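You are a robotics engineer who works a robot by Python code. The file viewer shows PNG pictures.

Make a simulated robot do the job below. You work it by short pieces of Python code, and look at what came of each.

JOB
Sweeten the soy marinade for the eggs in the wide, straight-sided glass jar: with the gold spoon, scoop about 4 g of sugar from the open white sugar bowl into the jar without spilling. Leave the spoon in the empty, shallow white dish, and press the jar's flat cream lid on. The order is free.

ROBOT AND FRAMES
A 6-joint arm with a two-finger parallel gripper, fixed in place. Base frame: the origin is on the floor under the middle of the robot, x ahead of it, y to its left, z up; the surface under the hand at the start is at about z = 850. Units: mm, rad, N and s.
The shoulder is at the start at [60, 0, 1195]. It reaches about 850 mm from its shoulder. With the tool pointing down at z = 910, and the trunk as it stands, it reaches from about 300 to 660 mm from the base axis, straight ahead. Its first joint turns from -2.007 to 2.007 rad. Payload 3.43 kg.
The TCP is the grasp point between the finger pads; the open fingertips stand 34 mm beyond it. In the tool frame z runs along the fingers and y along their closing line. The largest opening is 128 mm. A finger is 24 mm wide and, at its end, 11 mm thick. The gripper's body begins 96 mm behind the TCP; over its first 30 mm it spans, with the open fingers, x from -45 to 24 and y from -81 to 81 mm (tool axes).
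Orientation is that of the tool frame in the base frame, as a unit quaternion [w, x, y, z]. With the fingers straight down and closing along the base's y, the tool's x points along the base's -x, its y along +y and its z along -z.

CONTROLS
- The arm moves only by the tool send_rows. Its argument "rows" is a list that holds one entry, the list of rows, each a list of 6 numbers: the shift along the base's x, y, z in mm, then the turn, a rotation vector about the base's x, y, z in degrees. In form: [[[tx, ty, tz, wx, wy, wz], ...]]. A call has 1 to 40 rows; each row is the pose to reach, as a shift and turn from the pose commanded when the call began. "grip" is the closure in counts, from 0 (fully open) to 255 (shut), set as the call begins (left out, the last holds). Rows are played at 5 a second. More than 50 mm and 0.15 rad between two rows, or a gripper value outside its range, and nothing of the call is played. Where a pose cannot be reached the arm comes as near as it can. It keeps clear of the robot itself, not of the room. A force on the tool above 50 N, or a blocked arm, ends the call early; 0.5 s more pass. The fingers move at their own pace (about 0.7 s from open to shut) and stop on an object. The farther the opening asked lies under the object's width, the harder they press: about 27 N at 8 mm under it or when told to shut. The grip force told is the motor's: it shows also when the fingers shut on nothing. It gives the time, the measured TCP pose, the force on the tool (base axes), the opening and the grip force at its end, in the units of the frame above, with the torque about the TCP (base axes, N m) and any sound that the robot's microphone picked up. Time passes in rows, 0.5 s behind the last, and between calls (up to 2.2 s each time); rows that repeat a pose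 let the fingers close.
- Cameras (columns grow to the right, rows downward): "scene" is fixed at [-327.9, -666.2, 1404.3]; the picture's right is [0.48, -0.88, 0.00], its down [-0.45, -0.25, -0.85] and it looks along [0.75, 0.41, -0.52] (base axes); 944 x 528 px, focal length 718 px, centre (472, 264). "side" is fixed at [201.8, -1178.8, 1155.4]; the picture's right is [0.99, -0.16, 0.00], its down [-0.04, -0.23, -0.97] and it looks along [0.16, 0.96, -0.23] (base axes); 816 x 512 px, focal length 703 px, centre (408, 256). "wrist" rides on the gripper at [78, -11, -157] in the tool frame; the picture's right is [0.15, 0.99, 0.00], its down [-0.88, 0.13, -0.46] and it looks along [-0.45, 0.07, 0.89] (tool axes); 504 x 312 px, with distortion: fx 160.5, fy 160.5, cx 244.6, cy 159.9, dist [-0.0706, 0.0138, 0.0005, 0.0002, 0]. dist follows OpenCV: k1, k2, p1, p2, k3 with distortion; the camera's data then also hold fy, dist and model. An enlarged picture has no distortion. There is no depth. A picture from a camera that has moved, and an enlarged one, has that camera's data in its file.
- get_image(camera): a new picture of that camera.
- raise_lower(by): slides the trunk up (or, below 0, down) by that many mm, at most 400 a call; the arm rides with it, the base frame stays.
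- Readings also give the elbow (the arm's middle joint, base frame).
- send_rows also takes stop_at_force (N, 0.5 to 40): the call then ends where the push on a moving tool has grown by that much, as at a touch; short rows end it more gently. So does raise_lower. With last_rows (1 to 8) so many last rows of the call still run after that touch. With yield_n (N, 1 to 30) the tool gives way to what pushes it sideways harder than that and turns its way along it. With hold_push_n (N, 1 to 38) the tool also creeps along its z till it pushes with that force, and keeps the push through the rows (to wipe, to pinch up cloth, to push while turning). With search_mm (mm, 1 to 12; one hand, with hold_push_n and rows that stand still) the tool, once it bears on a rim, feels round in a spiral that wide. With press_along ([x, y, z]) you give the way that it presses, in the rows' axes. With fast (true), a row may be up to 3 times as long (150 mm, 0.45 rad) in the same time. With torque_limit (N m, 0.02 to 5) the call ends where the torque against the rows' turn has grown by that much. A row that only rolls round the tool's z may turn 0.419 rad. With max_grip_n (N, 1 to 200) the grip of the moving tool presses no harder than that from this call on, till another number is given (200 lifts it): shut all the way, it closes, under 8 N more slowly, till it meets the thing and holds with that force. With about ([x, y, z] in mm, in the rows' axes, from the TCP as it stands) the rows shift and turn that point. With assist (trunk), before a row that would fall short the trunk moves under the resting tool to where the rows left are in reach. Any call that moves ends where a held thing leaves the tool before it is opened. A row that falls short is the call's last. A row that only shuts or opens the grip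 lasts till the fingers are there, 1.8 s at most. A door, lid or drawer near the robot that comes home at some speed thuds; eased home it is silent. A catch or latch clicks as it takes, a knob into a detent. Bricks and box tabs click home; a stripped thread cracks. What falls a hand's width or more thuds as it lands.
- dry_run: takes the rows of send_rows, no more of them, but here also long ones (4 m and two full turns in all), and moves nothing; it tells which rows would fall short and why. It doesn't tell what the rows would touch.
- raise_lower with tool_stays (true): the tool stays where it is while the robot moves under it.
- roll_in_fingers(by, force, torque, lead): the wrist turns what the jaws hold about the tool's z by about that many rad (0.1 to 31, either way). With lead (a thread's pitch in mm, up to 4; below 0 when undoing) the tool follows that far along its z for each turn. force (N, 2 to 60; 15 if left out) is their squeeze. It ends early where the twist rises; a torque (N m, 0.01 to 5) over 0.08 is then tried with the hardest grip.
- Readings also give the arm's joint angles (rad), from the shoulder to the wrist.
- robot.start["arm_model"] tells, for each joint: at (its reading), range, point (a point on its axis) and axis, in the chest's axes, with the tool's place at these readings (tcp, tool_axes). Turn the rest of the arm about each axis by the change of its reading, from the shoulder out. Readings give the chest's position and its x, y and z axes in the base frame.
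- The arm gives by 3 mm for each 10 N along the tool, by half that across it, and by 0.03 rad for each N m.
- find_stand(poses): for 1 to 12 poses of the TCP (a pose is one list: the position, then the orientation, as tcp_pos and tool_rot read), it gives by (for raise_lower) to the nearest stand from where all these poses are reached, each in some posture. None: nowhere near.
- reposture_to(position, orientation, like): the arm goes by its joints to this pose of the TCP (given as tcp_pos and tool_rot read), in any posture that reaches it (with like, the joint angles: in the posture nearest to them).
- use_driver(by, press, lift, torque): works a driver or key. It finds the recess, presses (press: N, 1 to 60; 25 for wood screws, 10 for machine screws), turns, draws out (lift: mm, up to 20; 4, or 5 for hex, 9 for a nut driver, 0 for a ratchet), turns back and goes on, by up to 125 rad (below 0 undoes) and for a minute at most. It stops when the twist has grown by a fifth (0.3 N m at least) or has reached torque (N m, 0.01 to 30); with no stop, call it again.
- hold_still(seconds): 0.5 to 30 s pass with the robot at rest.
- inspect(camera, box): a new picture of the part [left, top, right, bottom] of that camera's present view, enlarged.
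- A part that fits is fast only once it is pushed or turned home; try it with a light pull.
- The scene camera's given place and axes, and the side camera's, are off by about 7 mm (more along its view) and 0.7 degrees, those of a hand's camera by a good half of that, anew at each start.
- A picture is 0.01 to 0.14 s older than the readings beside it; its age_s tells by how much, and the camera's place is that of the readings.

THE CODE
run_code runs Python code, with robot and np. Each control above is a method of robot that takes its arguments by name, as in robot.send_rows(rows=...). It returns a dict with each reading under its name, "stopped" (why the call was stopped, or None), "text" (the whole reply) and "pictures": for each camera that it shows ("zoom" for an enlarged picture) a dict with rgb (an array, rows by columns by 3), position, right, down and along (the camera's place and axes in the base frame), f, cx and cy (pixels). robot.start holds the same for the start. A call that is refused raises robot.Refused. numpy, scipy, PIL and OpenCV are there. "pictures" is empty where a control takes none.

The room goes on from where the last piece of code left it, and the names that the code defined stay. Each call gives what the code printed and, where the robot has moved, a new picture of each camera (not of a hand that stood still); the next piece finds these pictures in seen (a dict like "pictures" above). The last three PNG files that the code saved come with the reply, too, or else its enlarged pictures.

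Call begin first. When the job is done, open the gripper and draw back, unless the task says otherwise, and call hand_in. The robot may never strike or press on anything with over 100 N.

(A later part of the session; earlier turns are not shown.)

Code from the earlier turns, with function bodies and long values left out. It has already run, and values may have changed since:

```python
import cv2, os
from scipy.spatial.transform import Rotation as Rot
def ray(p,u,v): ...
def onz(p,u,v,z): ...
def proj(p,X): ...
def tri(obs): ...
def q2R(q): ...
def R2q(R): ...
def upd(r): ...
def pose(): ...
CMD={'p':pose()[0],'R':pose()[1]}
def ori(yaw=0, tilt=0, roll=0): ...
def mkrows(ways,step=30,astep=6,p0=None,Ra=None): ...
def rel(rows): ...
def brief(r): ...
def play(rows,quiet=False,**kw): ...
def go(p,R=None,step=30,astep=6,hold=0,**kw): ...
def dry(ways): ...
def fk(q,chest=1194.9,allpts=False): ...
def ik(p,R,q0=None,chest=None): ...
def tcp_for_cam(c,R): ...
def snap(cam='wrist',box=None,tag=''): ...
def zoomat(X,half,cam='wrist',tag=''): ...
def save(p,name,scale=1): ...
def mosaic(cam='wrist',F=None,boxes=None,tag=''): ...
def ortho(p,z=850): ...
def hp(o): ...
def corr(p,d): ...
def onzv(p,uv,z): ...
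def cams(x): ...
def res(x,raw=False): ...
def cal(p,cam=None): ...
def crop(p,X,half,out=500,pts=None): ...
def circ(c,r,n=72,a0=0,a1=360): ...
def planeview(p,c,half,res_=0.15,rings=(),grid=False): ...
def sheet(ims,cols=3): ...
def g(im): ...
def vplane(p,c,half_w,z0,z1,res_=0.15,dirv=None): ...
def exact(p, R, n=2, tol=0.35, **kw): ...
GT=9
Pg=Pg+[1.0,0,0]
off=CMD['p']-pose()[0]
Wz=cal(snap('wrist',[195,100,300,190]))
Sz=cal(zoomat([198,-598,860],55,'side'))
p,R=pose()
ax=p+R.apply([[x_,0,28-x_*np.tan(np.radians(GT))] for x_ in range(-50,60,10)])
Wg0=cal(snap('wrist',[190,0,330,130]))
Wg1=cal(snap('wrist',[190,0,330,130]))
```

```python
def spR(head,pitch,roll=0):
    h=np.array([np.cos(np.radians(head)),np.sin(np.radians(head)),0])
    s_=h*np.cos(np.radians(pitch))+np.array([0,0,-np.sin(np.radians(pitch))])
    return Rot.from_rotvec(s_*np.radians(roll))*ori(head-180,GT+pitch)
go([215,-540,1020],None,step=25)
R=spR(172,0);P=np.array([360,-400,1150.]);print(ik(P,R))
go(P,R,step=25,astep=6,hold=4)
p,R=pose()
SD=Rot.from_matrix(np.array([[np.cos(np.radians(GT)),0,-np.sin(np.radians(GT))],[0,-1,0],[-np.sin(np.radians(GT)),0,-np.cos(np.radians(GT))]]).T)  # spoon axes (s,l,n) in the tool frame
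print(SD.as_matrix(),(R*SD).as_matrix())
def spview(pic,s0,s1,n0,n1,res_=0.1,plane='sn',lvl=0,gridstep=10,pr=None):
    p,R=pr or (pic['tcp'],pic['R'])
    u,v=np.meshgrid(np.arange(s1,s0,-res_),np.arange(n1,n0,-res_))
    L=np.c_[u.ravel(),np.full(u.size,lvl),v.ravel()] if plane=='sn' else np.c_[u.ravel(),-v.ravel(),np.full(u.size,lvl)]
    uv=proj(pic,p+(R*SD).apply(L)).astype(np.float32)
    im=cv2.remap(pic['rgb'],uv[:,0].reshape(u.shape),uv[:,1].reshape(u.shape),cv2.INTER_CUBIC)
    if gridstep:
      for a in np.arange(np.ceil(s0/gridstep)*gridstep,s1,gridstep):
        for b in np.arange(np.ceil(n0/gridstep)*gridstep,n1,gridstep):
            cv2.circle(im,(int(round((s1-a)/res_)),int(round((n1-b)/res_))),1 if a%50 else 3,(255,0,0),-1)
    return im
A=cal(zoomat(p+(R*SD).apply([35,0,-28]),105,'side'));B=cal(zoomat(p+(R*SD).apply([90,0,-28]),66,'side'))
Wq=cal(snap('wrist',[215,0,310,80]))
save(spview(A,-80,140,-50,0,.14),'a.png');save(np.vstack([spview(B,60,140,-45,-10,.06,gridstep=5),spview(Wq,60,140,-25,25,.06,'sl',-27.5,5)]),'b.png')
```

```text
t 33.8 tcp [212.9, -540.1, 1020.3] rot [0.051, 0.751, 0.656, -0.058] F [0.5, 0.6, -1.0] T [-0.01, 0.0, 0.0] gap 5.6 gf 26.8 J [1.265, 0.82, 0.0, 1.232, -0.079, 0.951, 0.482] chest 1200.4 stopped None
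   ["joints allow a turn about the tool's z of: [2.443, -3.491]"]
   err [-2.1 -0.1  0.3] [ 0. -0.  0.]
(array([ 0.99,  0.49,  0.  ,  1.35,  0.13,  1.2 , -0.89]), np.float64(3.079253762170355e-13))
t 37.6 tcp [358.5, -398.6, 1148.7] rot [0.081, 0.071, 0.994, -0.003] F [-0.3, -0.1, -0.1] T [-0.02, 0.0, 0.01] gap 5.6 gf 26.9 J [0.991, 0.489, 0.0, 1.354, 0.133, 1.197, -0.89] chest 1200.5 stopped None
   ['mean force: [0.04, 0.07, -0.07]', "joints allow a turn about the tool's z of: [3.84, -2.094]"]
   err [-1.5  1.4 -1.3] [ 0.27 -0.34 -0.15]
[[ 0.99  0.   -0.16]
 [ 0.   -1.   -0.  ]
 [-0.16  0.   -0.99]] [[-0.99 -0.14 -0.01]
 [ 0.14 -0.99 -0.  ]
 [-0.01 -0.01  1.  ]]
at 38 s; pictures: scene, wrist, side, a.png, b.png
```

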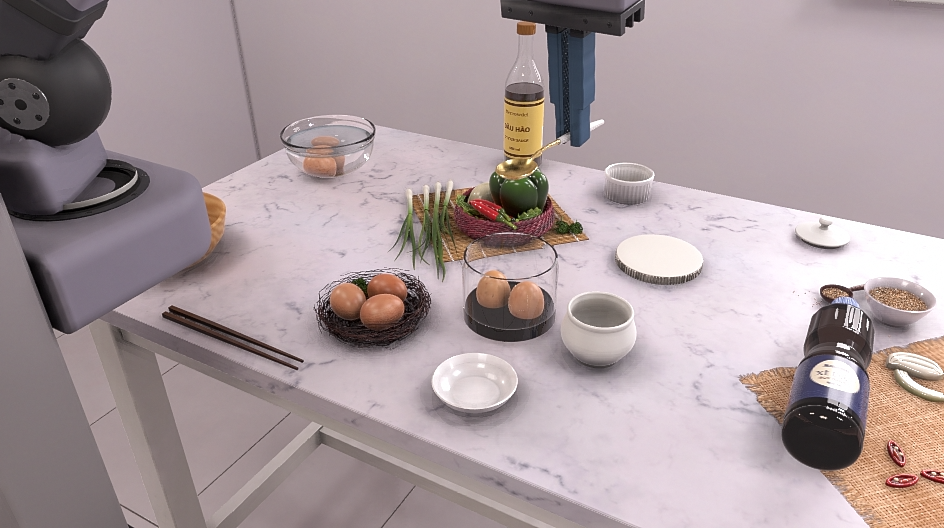

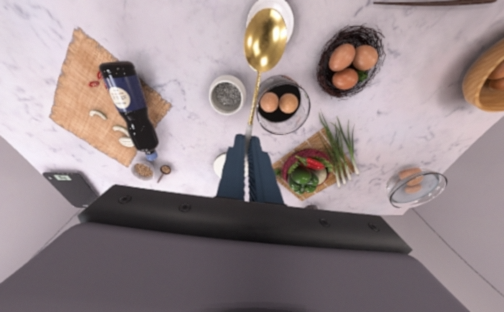

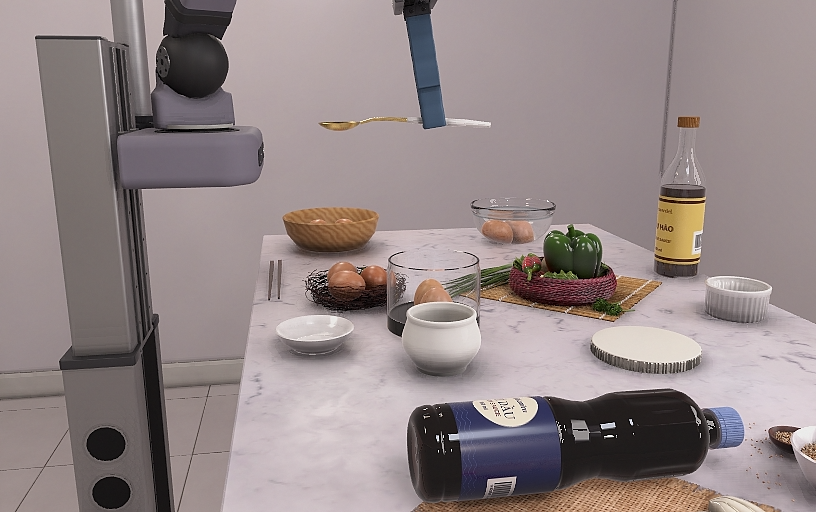

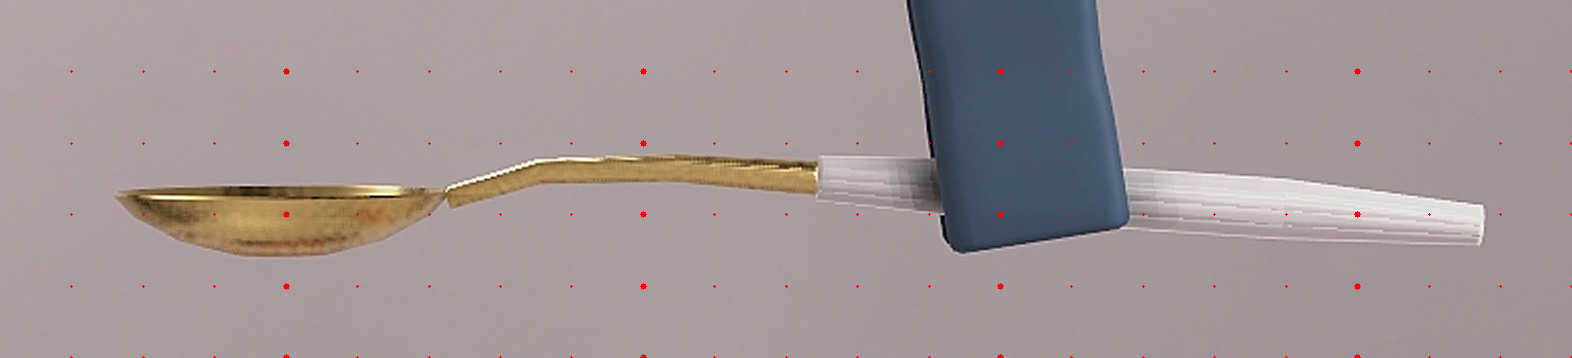

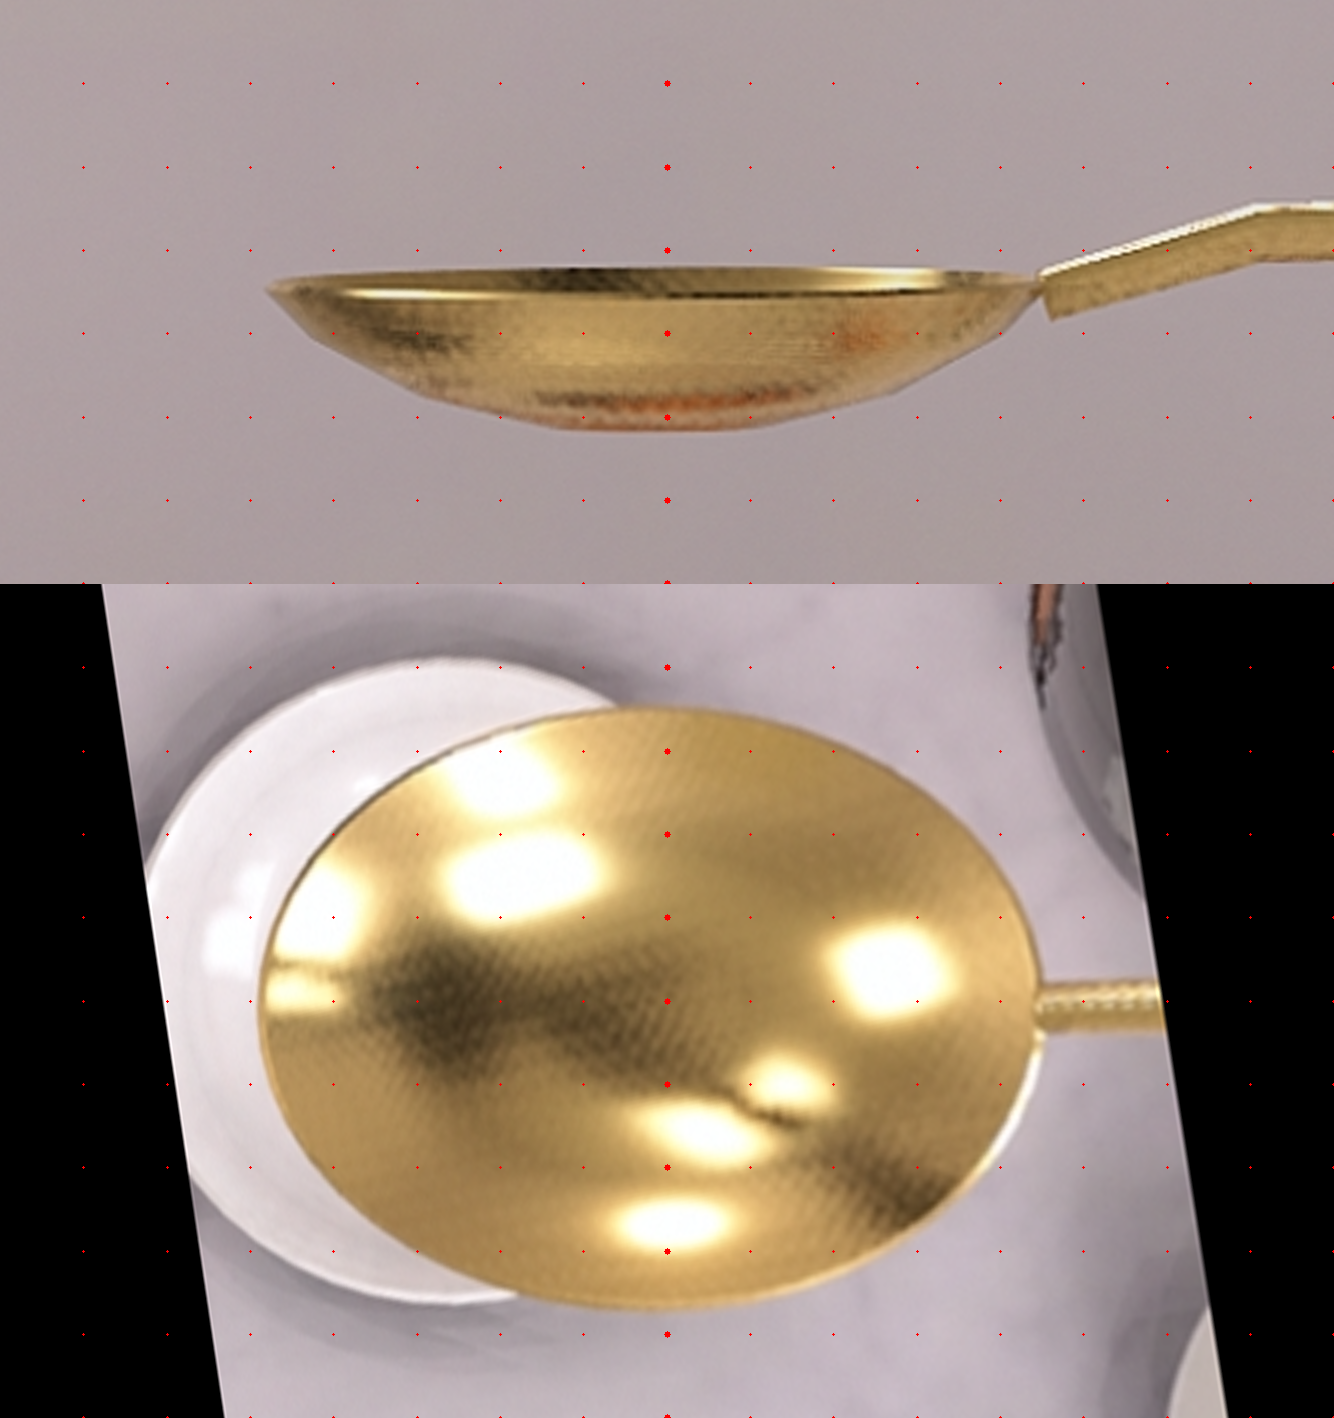

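```python
TIP=np.array([124.3,-0.4,-27.2])
# spoon outer points relative to tip, (s,l,n)
pts=[]
for rho,n in [(1,0),(.94,-1.5),(.88,-3.1),(.74,-4.8),(.61,-6.4),(.42,-7.6),(.25,-8.6),(0,-8.6)]:
    for a in np.radians(np.arange(0,360,10)): pts.append([-23.4+23.4*rho*np.cos(a),18*rho*np.sin(a),n])
ns=np.arange(77,8,-1.5)
for s_,lo in zip(ns,np.interp(ns,[8,25.4,25.6,50,65,77],[-30,-28,-26.8,-25.3,-25.6,-29])): pts.append([s_-124.3,0,lo+27.2])
for l in(-14,14):
    for s_,n in[(8,-34),(6,-35.5),(-17,-32)]: pts.append([s_-124.3,l,n+27.2])
SP=np.array(pts)
BC=np.array([362.5,-448.]);HEAD=172
FLOOR=855.
def profile(floor): return np.array([(0,floor),(24,floor),(28.5,floor+4.5),(32.7,865.5),(37,872),(39.6,878),(40.5,884),(39,894),(35,904),(33,910),(33.2,913.5),(34.5,915.3),(37,915.5),(38.8,912),(38.3,908),(44.5,885)])
def clear(x,z,th,floor=None,each=False):
    PR=profile(floor or FLOOR);c,s_=np.cos(np.radians(th)),np.sin(np.radians(th))
    f=x+SP[:,0]*c+SP[:,2]*s_;u=z-SP[:,0]*s_+SP[:,2]*c;Q=np.c_[np.hypot(f,SP[:,1]),u]
    a=PR[:-1];d=PR[1:]-a
    t=np.clip(((Q[:,None]-a)*d).sum(2)/(d*d).sum(1),0,1);v=Q[:,None]-(a+t[...,None]*d);D=np.linalg.norm(v,axis=2);k=D.argmin(1);i=np.arange(len(Q))
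    sg=np.sign(d[k,0]*v[i,k,1]-d[k,1]*v[i,k,0]);dist=D[i,k]*sg
    return (dist[:288].min(),dist[288:].min()) if each else dist.min()
def tippose(X,head,pitch,roll=0):
    R=spR(head,pitch,roll);return np.array(X,float)-(R*SD).apply(TIP),R
def bp(x,z,th,lat=0,roll=0,head=None):
    head=HEAD if head is None else head
    h=np.array([np.cos(np.radians(head)),np.sin(np.radians(head))]);l=np.array([-h[1],h[0]])
    return tippose([*(BC+x*h+lat*l),z],head,th,roll)
def where(head=None):
    head=HEAD if head is None else head
    p,R=pose();T=p+(R*SD).apply(TIP);h=np.array([np.cos(np.radians(head)),np.sin(np.radians(head))]);l=np.array([-h[1],h[0]])
    sv=(R*SD).apply([1,0,0])
    return np.array([(T[:2]-BC)@h,T[2],np.degrees(np.arcsin(-sv[2])),(T[:2]-BC)@l])
for w in [(-8,930,72),(-10,890,72),(-11,856.5,72),(0,856.5,64),(12,856.5,55),(22,857,49),(30,865,39),(36,875,30),(38,885,23),(32,900,13),(24,915,5)]:
    P,R=bp(*w);print(w,np.round(clear(*w,each=True),1),ik(P,R)[0])
w=[bp(10,1060,20),bp(-5,980,50),bp(-8,935,72)]
dry(w)
play(mkrows(w,20,5)+[w[-1]]*3);print(where())
```

```text
(-8, 930, 72) [27.3 60. ] [ 1.39  0.92  0.    1.76  1.79  1.29 -2.69]
(-10, 890, 72) [ 6.2 20.8] [ 1.38  1.04  0.    1.7   1.81  1.3  -2.75]
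(-11, 856.5, 72) [1.5 5.1] [ 1.38  1.14  0.    1.64  1.83  1.31 -2.79]
(0, 856.5, 64) [1.5 6.6] [ 1.35  1.05  0.    1.67  1.78  1.16 -2.72]
(12, 856.5, 55) [1.5 6.2] [ 1.3   0.98  0.    1.68  1.71  0.98 -2.61]
(22, 857, 49) [2.  5.9] [ 1.27  0.95  0.    1.67  1.63  0.88 -2.51]
(30, 865, 39) [1.9 2.9] [ 1.2   0.9   0.    1.61  1.42  0.72 -2.25]
(36, 875, 30) [2.1 1.9] [ 1.13  0.89  0.    1.53  1.12  0.63 -1.9 ]
(38, 885, 23) [2.3 2.1] [ 1.08  0.91  0.    1.43  0.82  0.62 -1.58]
(32, 900, 13) [4.3 1.8] [ 0.99  0.99  0.    1.21  0.43  0.74 -1.15]
(24, 915, 5) [9.3 5.9] [ 0.93  1.1   0.    0.95  0.22  0.93 -0.9 ]
every row is in reach
t 41.7 tcp [379.8, -451.6, 1061.5] rot [0.65, 0.053, 0.757, -0.045] F [-1.1, 0.0, -0.2] T [0.0, 0.02, 0.03] gap 5.6 gf 27.0 J [1.395, 0.909, 0.0, 1.763, 1.784, 1.293, -2.677] chest 1200.5 stopped None
   ['mean force: [-0.14, -0.1, -0.34]', "joints allow a turn about the tool's z of: [5.585, -0.349]"]
   err [-2.99 -0.34 -0.12] [ 0.   -0.3   0.03]
[ -5.75 934.81  72.3    0.67]
at 42 s; pictures: scene, wrist, side
```

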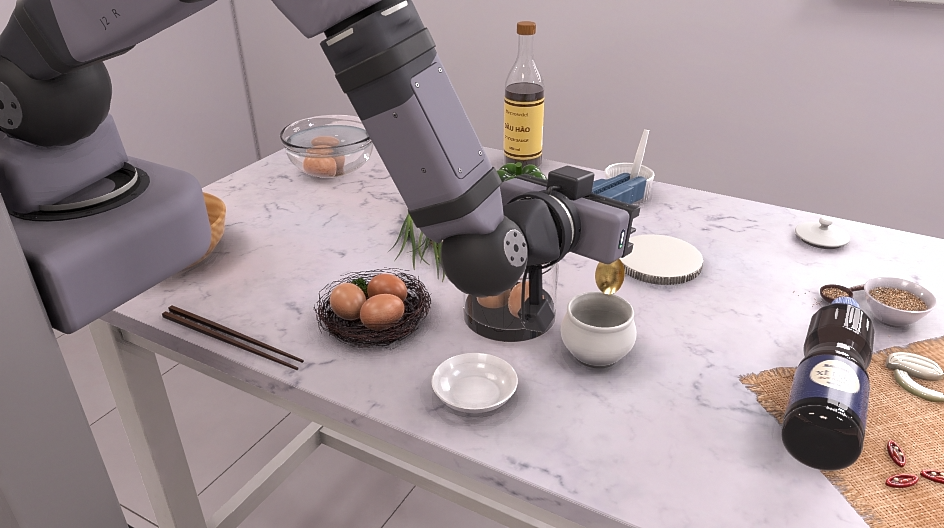

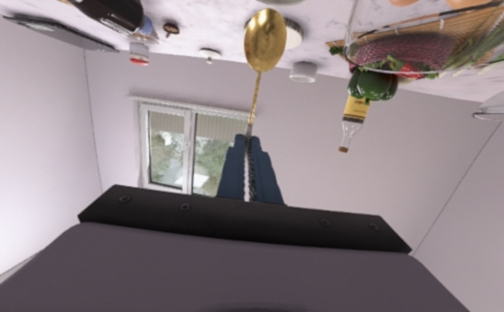

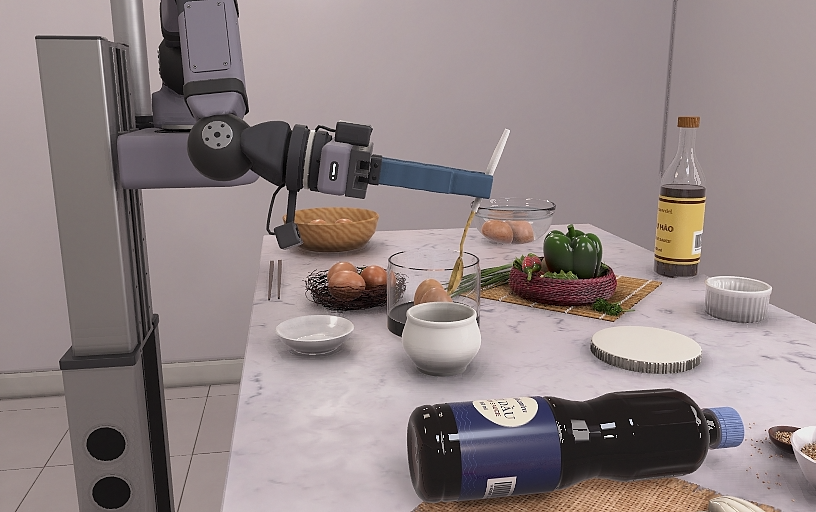

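```python
CMD['p']=CMD['p']+[-1.9,0.3,-0.7]
def spworld(P=None):
    p,R=pose();return p+(R*SD).apply(TIP+(SP if P is None else P))
def check(name='a.png',X=None,extra=None,hs=70):
    W=spworld(np.r_[SP[:36],SP[288:-6:3]]);X=np.array([*BC,915.]) if X is None else X
    ex=circ([*BC,915.3],35.5,36) if extra is None else extra
    ims=[]
    for cam in('side','scene'):
        z=cal(zoomat(X,hs*1.6,cam));ims.append(crop(z,X,hs*z['f']/710,750,np.r_[W,ex]))
    save(np.hstack(ims),name)
check(X=np.array([*BC,935.]))
```

```text
at 42 s; pictures: a.png
```

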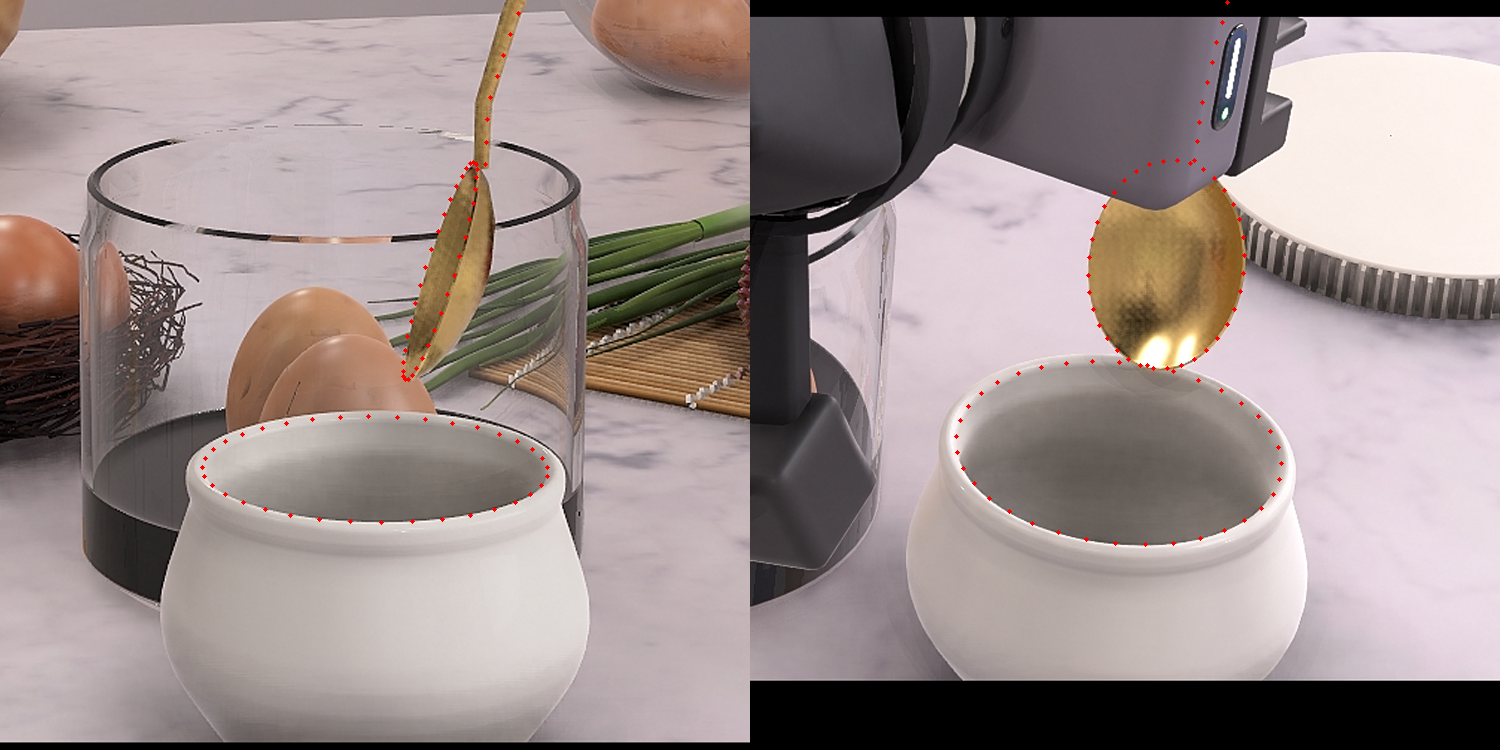

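```python
w=[bp(-11,905,72),bp(-12,872,72)]
play(mkrows(w,6,5)+[w[-1]]*2);print(where())
r=go(*bp(-12,858,72),step=1.0,stop_at_force=2,hold=2);print(where())
check(X=np.array([*BC,925.]))
```

```text
t 44.4 tcp [387.5, -451.1, 998.1] rot [0.649, 0.052, 0.758, -0.044] F [0.2, -0.6, -1.3] T [0.0, -0.02, 0.03] gap 5.6 gf 26.7 J [1.377, 1.093, 0.0, 1.665, 1.824, 1.306, -2.765] chest 1200.5 stopped None
   ['mean force: [-0.06, -0.04, -0.68]', "joints allow a turn about the tool's z of: [5.76, -0.175]"]
   err [ 0.75  0.71 -0.52] [ 0.03 -0.14  0.19]
[-12.95 871.45  72.14  -0.87]
t 48.0 tcp [387.7, -451.6, 986.9] rot [0.648, 0.053, 0.758, -0.044] F [-0.4, -0.3, 0.6] T [0.03, 0.07, 0.01] gap 5.6 gf 27.2 J [1.377, 1.129, 0.0, 1.642, 1.826, 1.307, -2.779] chest 1200.5 stopped stopped in row 15: the force on the tool changed by as much as was asked; the commanded pose now lies on the row's line, as far along as the tool got
   ["joints allow a turn about the tool's z of: [5.76, -0.175]", "stopped in row 15: the force on the tool changed by as much as was asked; the commanded pose now lies on the row's line, as far along as the tool got"]
[-13.01 860.27  72.04  -0.57]
at 49 s; pictures: scene, wrist, side, a.png
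```

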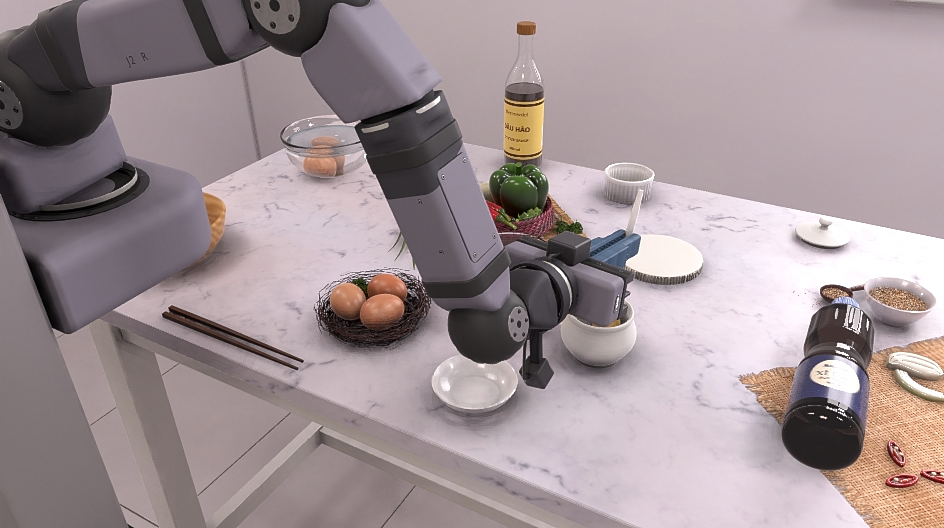

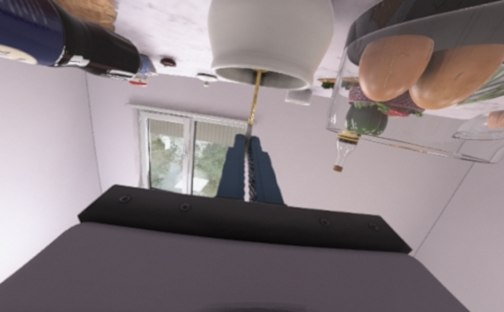

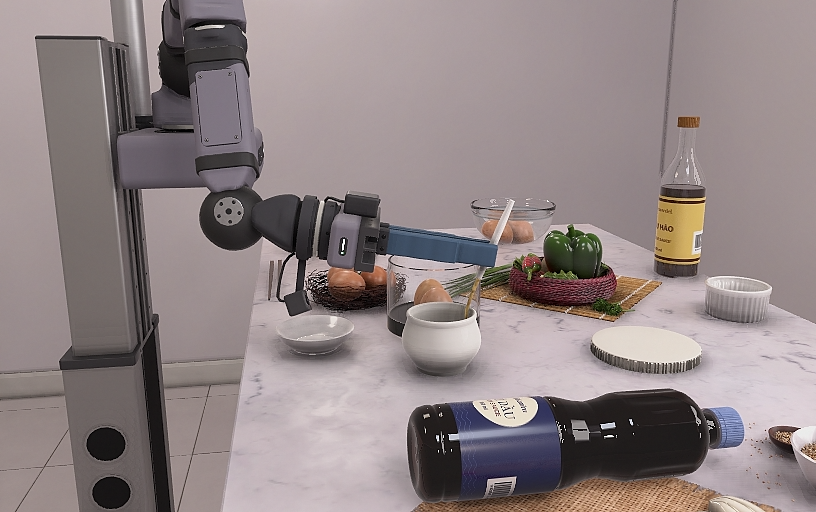

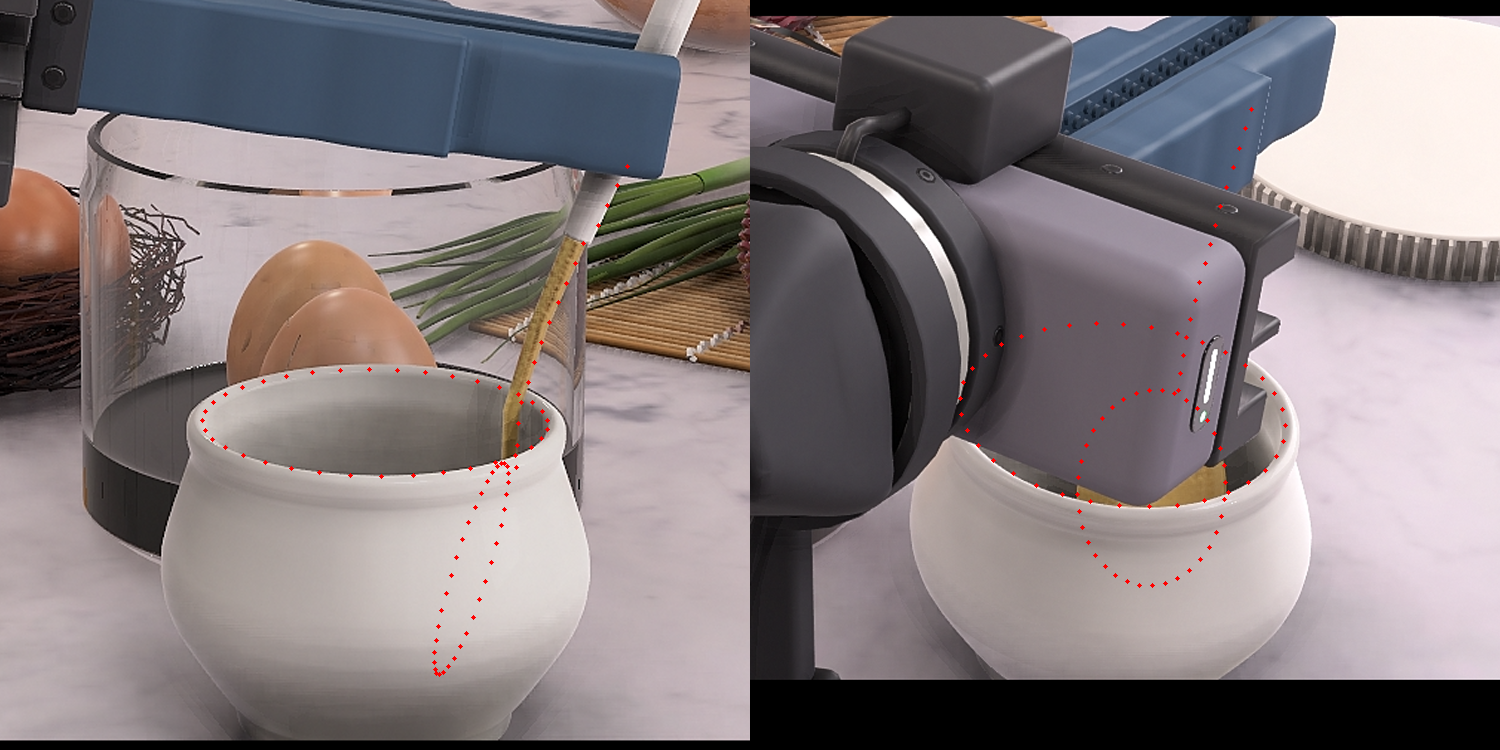

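```python
w=[bp(-8,860,69.5)]
play(mkrows(w,1.2,1)+[w[-1]]*3);print(where())
r=go(*bp(-7,854,69),step=0.6,stop_at_force=2,hold=2);print(where())
r=upd(robot.hold_still(seconds=2));print(r['text'])
```

```text
t 53.3 tcp [388.2, -452.0, 984.8] rot [0.632, 0.052, 0.772, -0.042] F [-1.1, 0.3, 0.0] T [0.01, 0.04, 0.04] gap 5.6 gf 27.5 J [1.372, 1.1, 0.0, 1.656, 1.808, 1.258, -2.759] chest 1200.5 stopped None
   ['mean force: [-0.01, -0.17, 0.24]', "joints allow a turn about the tool's z of: [5.76, -0.175]"]
   err [-0.04  0.02 -1.15] [ 0.04 -0.11  0.33]
[ -8.19 858.81  69.61  -0.02]
t 55.0 tcp [388.1, -452.5, 984.3] rot [0.632, 0.053, 0.772, -0.043] F [0.0, -0.5, -0.8] T [0.03, 0.04, -0.01] gap 5.6 gf 27.1 J [1.372, 1.103, 0.0, 1.653, 1.808, 1.258, -2.758] chest 1200.5 stopped stopped in row 5: the force on the tool changed by as much as was asked; the commanded pose now lies on the row's line, as far along as the tool got
   ["joints allow a turn about the tool's z of: [5.76, -0.175]", "stopped in row 5: the force on the tool changed by as much as was asked; the commanded pose now lies on the row's line, as far along as the tool got"]
[ -8.16 858.31  69.61   0.47]
time: 57.2
tcp_pos: [388.2, -452.5, 984.4]
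tool_rot: [0.632, 0.052, 0.772, -0.042]
force: [0.2, 0.2, 0.5]
mean force: [0.07, 0.09, 0.47]
torque: [-0.03, 0.01, 0.0]
finger_gap: 5.6
grasp_force: 26.6
joint angles: [1.372, 1.103, 0.0, 1.653, 1.808, 1.258, -2.758]
elbow: [116.6, -276.9, 1299.1]
trunk travel left (down, up): [-879.0, 111.0]
chest position: [-0.6, 0.6, 1200.5]
chest axes: [[1.0, 0.0, 0.0], [0.0, 1.0, 0.0], [0.0, 0.0, 1.0]]
at 57 s; pictures: scene, wrist, side
```

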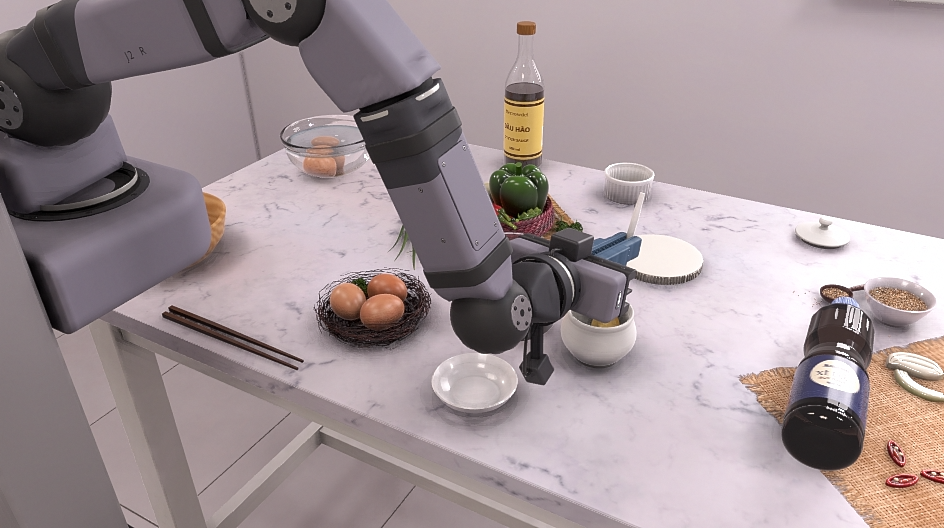

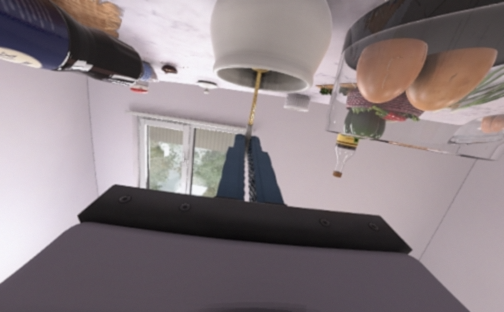

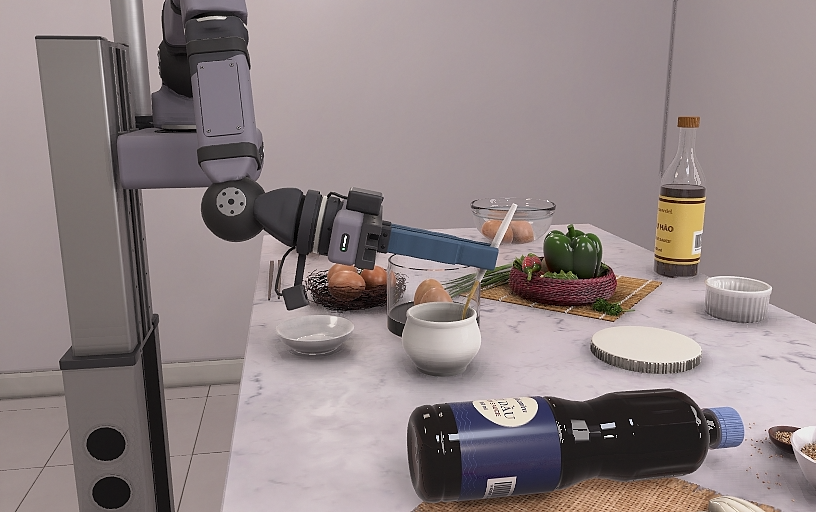

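```python
hH=np.array([np.cos(np.radians(HEAD)),np.sin(np.radians(HEAD)),0])
CMD['p']=CMD['p']+1.0*hH
def play(rows,quiet=False,**kw):
    r=None
    for i in range(0,len(rows),40):
        ch=rows[i:i+40];start=(CMD['p'].copy(),CMD['R'])
        r=upd(robot.send_rows(rows=[rel(ch)],**kw))
        p,R=pose()
        if r['stopped'] and "row's line" in r['stopped']:
            best=None;seq=[start]+list(ch)
            for (a,Ra),(b,Rb) in zip(seq[:-1],seq[1:]):
                d=b-a;t=np.clip((p-a)@d/max(d@d,1e-9),0,1);c=a+t*d;e=np.linalg.norm(c-p)
                if best is None or e<best[0]: best=(e,c,Rot.from_rotvec((Rb*Ra.inv()).as_rotvec()*t)*Ra)
            CMD['p'],CMD['R']=best[1],best[2];brief(r);return r
        if r['stopped'] or kw.get('hold_push_n') or kw.get('yield_n'):
            CMD['p'],CMD['R']=p,R
            if r['stopped']: brief(r);return r
        else:
            CMD['p'],CMD['R']=ch[-1]
    if not quiet:
        brief(r);print('   err',pose()[0]-CMD['p'],np.degrees((pose()[1]*CMD['R'].inv()).as_rotvec()))
    return r
def brief(r):
    print('t',r.get('time'),'tcp',r['tcp_pos'],'F',r.get('mean force',r['force']),'T',r['torque'],'gap',r['finger_gap'],'gf',r['grasp_force'],'J',r['joint angles'],'chest',r['chest position'][2],'stopped',(r['stopped'] or '')[:110])
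    extra=[l for l in r['text'].split('\n') if not l.split(':')[0] in('time','tcp_pos','tool_rot','force','mean force','torque','finger_gap','grasp_force','joint angles','elbow','trunk travel left (down, up)','chest position','chest axes',"joints allow a turn about the tool's z of") and not l.startswith('stopped')]
    if extra: print('  ',extra)
w=[bp(-2,858.7,64.5)]
play(mkrows(w,1.2,1)+[w[-1]]*3);print(where())
r=go(*bp(-1.5,853,64.5),step=0.6,stop_at_force=2,hold=2);print(where())
r=upd(robot.hold_still(seconds=1));brief(r)
check(X=np.array([*BC,925.]))
```

```text
t 61.8 tcp [394.8, -452.2, 982.8] F [0.02, 0.05, -0.3] T [0.0, 0.01, -0.01] gap 5.6 gf 26.5 J [1.344, 1.047, 0.0, 1.672, 1.784, 1.155, -2.712] chest 1200.5 stopped 
   err [1.69 0.51 0.2 ] [0.04 0.45 0.14]
[ -2.64 859.13  64.05  -0.61]
t 63.5 tcp [394.9, -453.6, 981.1] F [0.8, -0.3, 0.9] T [0.04, 0.0, -0.01] gap 5.6 gf 27.1 J [1.346, 1.049, 0.0, 1.67, 1.782, 1.155, -2.71] chest 1200.4 stopped stopped in row 5: the force on the tool changed by as much as was asked; the commanded pose now lies on the ro
[ -3.29 857.34  64.22   0.9 ]
t 64.7 tcp [393.8, -452.5, 980.8] F [0.11, 0.22, 0.09] T [0.04, 0.0, -0.01] gap 5.6 gf 26.9 J [1.346, 1.047, 0.0, 1.674, 1.782, 1.157, -2.714] chest 1200.5 stopped
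at 66 s; pictures: scene, wrist, side, a.png
```

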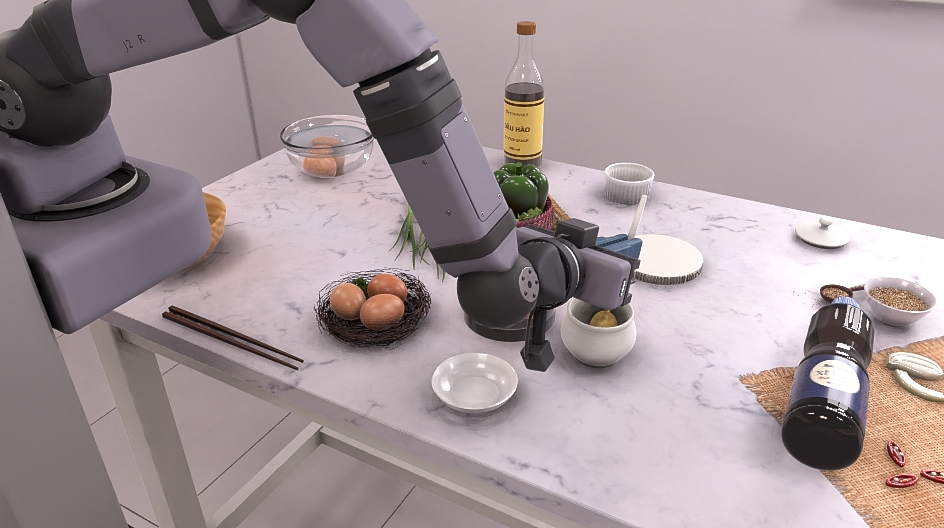

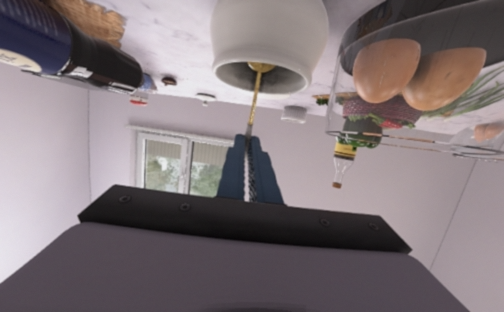

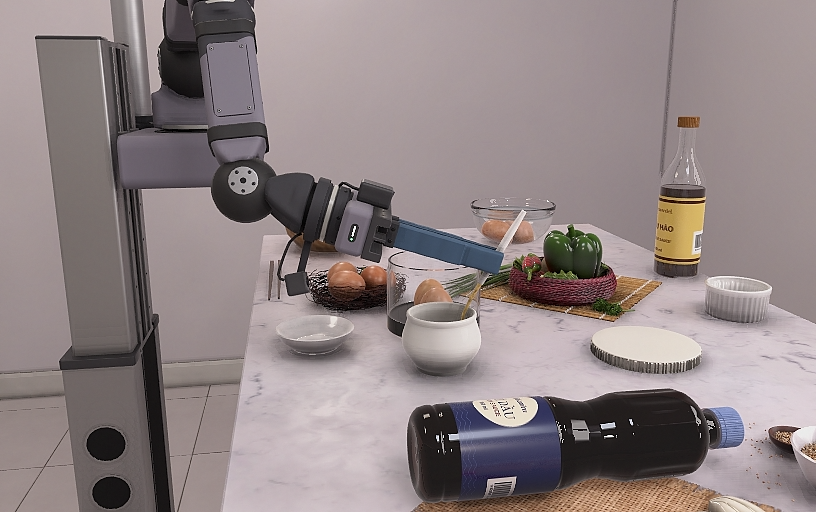

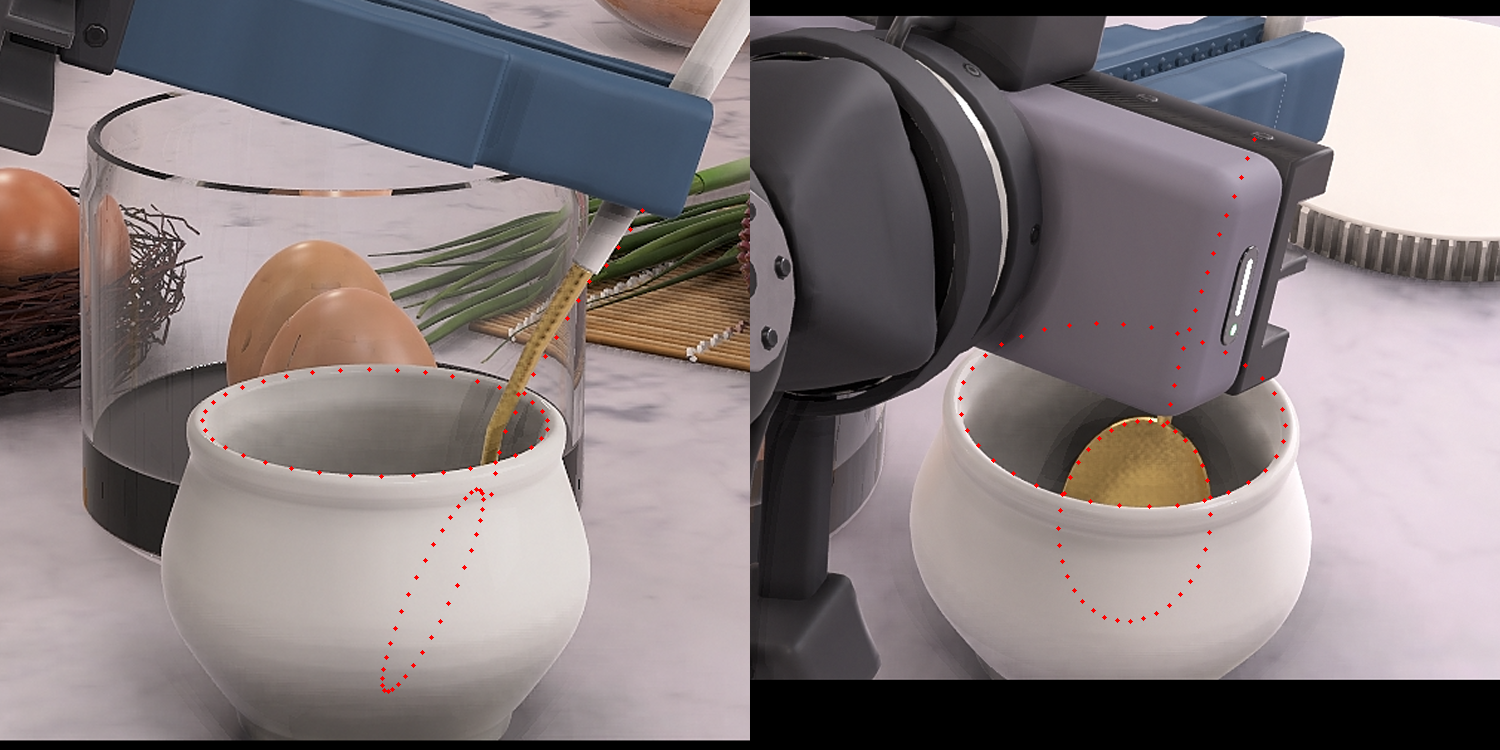

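```python
FLOOR=856.
def minth(x,z,c=2.2):
    for th in np.arange(0,80,0.25):
        if clear(x,z,th,each=True)[1]>=c and z+ (x+33)*np.tan(np.radians(th))>912: return th
path=[(6,857.4),(14,857.4),(21,857.8),(26,861),(30,865.5),(33.5,870.5),(36,876),(37.5,882),(37.3,888),(35,895),(31,902),(27,910),(24,918)]
PATH=[(x_,z_,minth(x_,z_)) for x_,z_ in path]
for w in PATH: print(w,np.round(clear(*w,each=True),1))
w=[bp(*a) for a in PATH[:5]]
r=play(mkrows(w,1.5,1.2),stop_at_force=3);print(where())
Wq=cal(snap('wrist',[205,0,320,100]));save(Wq,'b.png',2)
```

```text
(6, 857.4, np.float64(55.5)) [1.4 2.3]
(14, 857.4, np.float64(50.5)) [1.4 2.4]
(21, 857.8, np.float64(46.5)) [1.7 2.2]
(26, 861, np.float64(42.5)) [2.1 2.3]
(30, 865.5, np.float64(38.25)) [2.1 2.3]
(33.5, 870.5, np.float64(34.0)) [2.1 2.4]
(36, 876, np.float64(29.75)) [2.5 2.4]
(37.5, 882, np.float64(25.25)) [2.7 2.3]
(37.3, 888, np.float64(21.25)) [2.6 2.3]
(35, 895, np.float64(16.75)) [3.3 2.5]
(31, 902, np.float64(12.0)) [4.5 2.4]
(27, 910, np.float64(5.5)) [6.  2.3]
(24, 918, np.float64(0.0)) [10.2  3.9]
t 70.7 tcp [398.8, -452.4, 978.9] F [1.2, -0.9, 2.5] T [-0.03, 0.0, -0.01] gap 5.6 gf 26.9 J [1.319, 1.009, 0.0, 1.684, 1.763, 1.068, -2.67] chest 1200.5 stopped stopped in row 6: the force on the tool changed by as much as was asked; the commanded pose now lies on the ro
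[  2.53 857.81  59.76  -0.73]
at 71 s; pictures: scene, wrist, side, b.png
```

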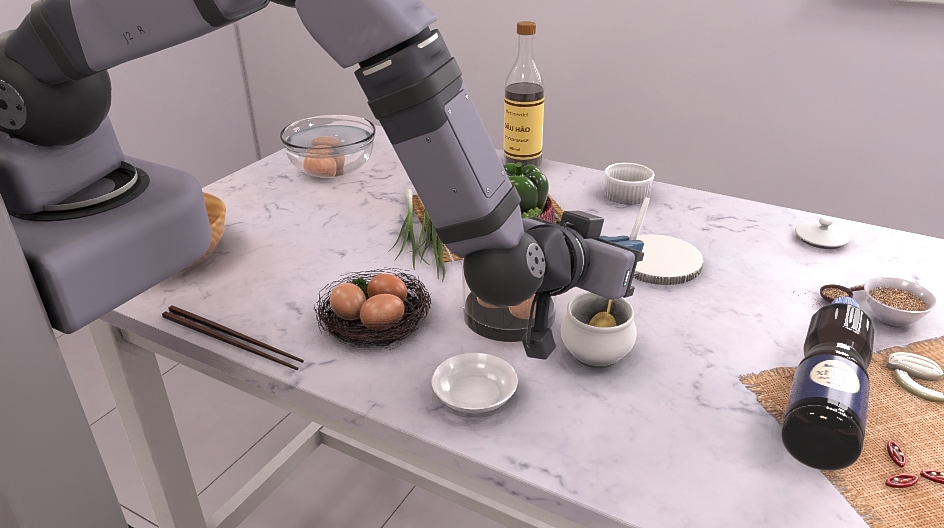

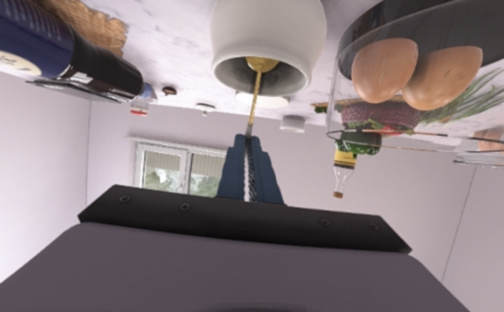

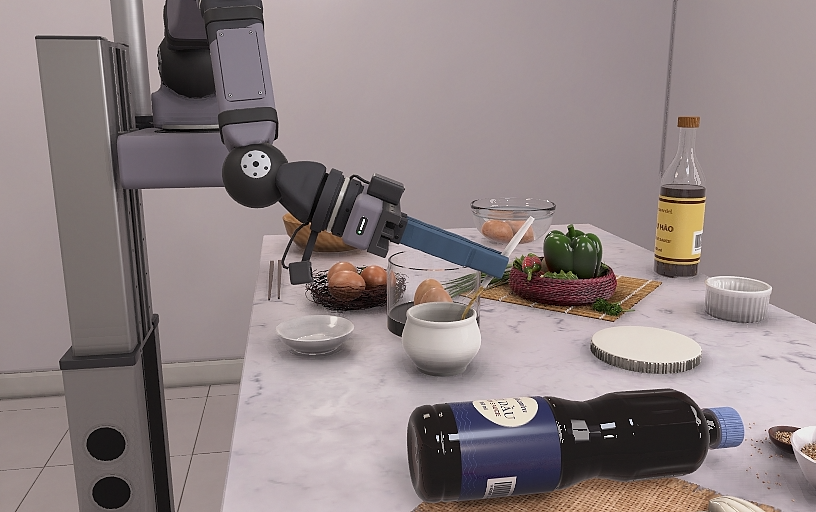

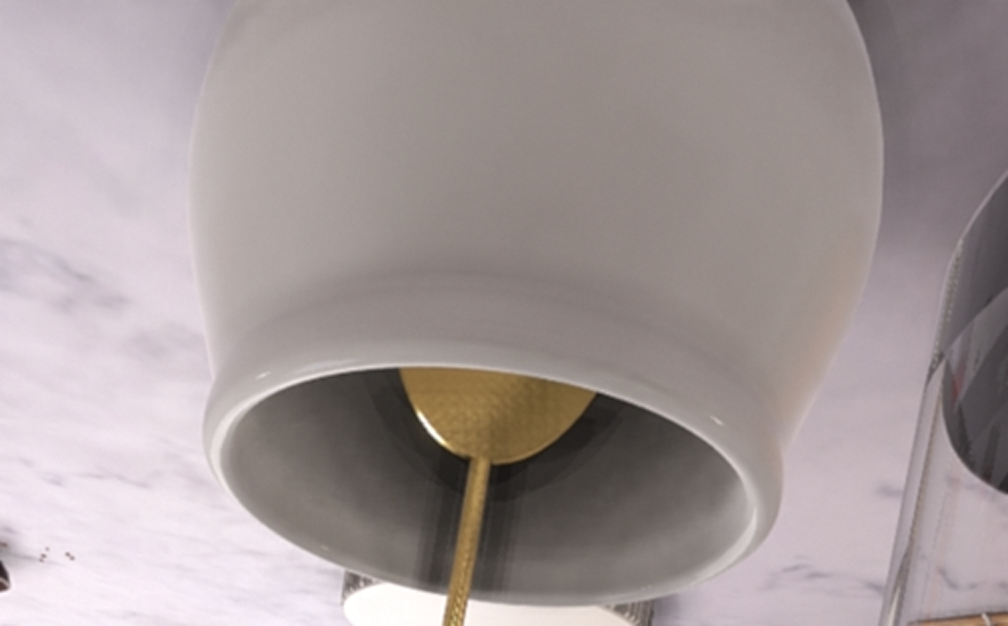

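```python
r=upd(robot.hold_still(seconds=1));brief(r)
for a in [(6,858,55.5),(10,858,53),(14,858,50.5)]:
    w=[bp(*a)]
    r=play(mkrows(w,1.2,1.0)+w*2,stop_at_force=4,quiet=True);print(a,where(),r.get('mean force'),r['torque'])
    if r['stopped']:break
check(X=np.array([*BC,925.]))
```

```text
t 75.0 tcp [398.8, -452.1, 978.5] F [0.87, -0.22, 2.97] T [0.0, 0.02, 0.02] gap 5.6 gf 26.9 J [1.316, 1.004, 0.0, 1.688, 1.761, 1.059, -2.67] chest 1200.5 stopped 
(6, 858, 55.5) [  6.14 857.67  54.55  -1.47] [0.51, -0.44, 2.03] [-0.05, 0.03, 0.02]
(10, 858, 53) [  9.44 857.37  52.35   0.55] [0.12, -0.02, -0.42] [-0.02, -0.01, -0.01]
(14, 858, 50.5) [ 13.25 858.12  49.69  -1.16] [-0.32, 0.38, -0.4] [0.0, 0.01, 0.01]
at 80 s; pictures: scene, wrist, side, a.png
```

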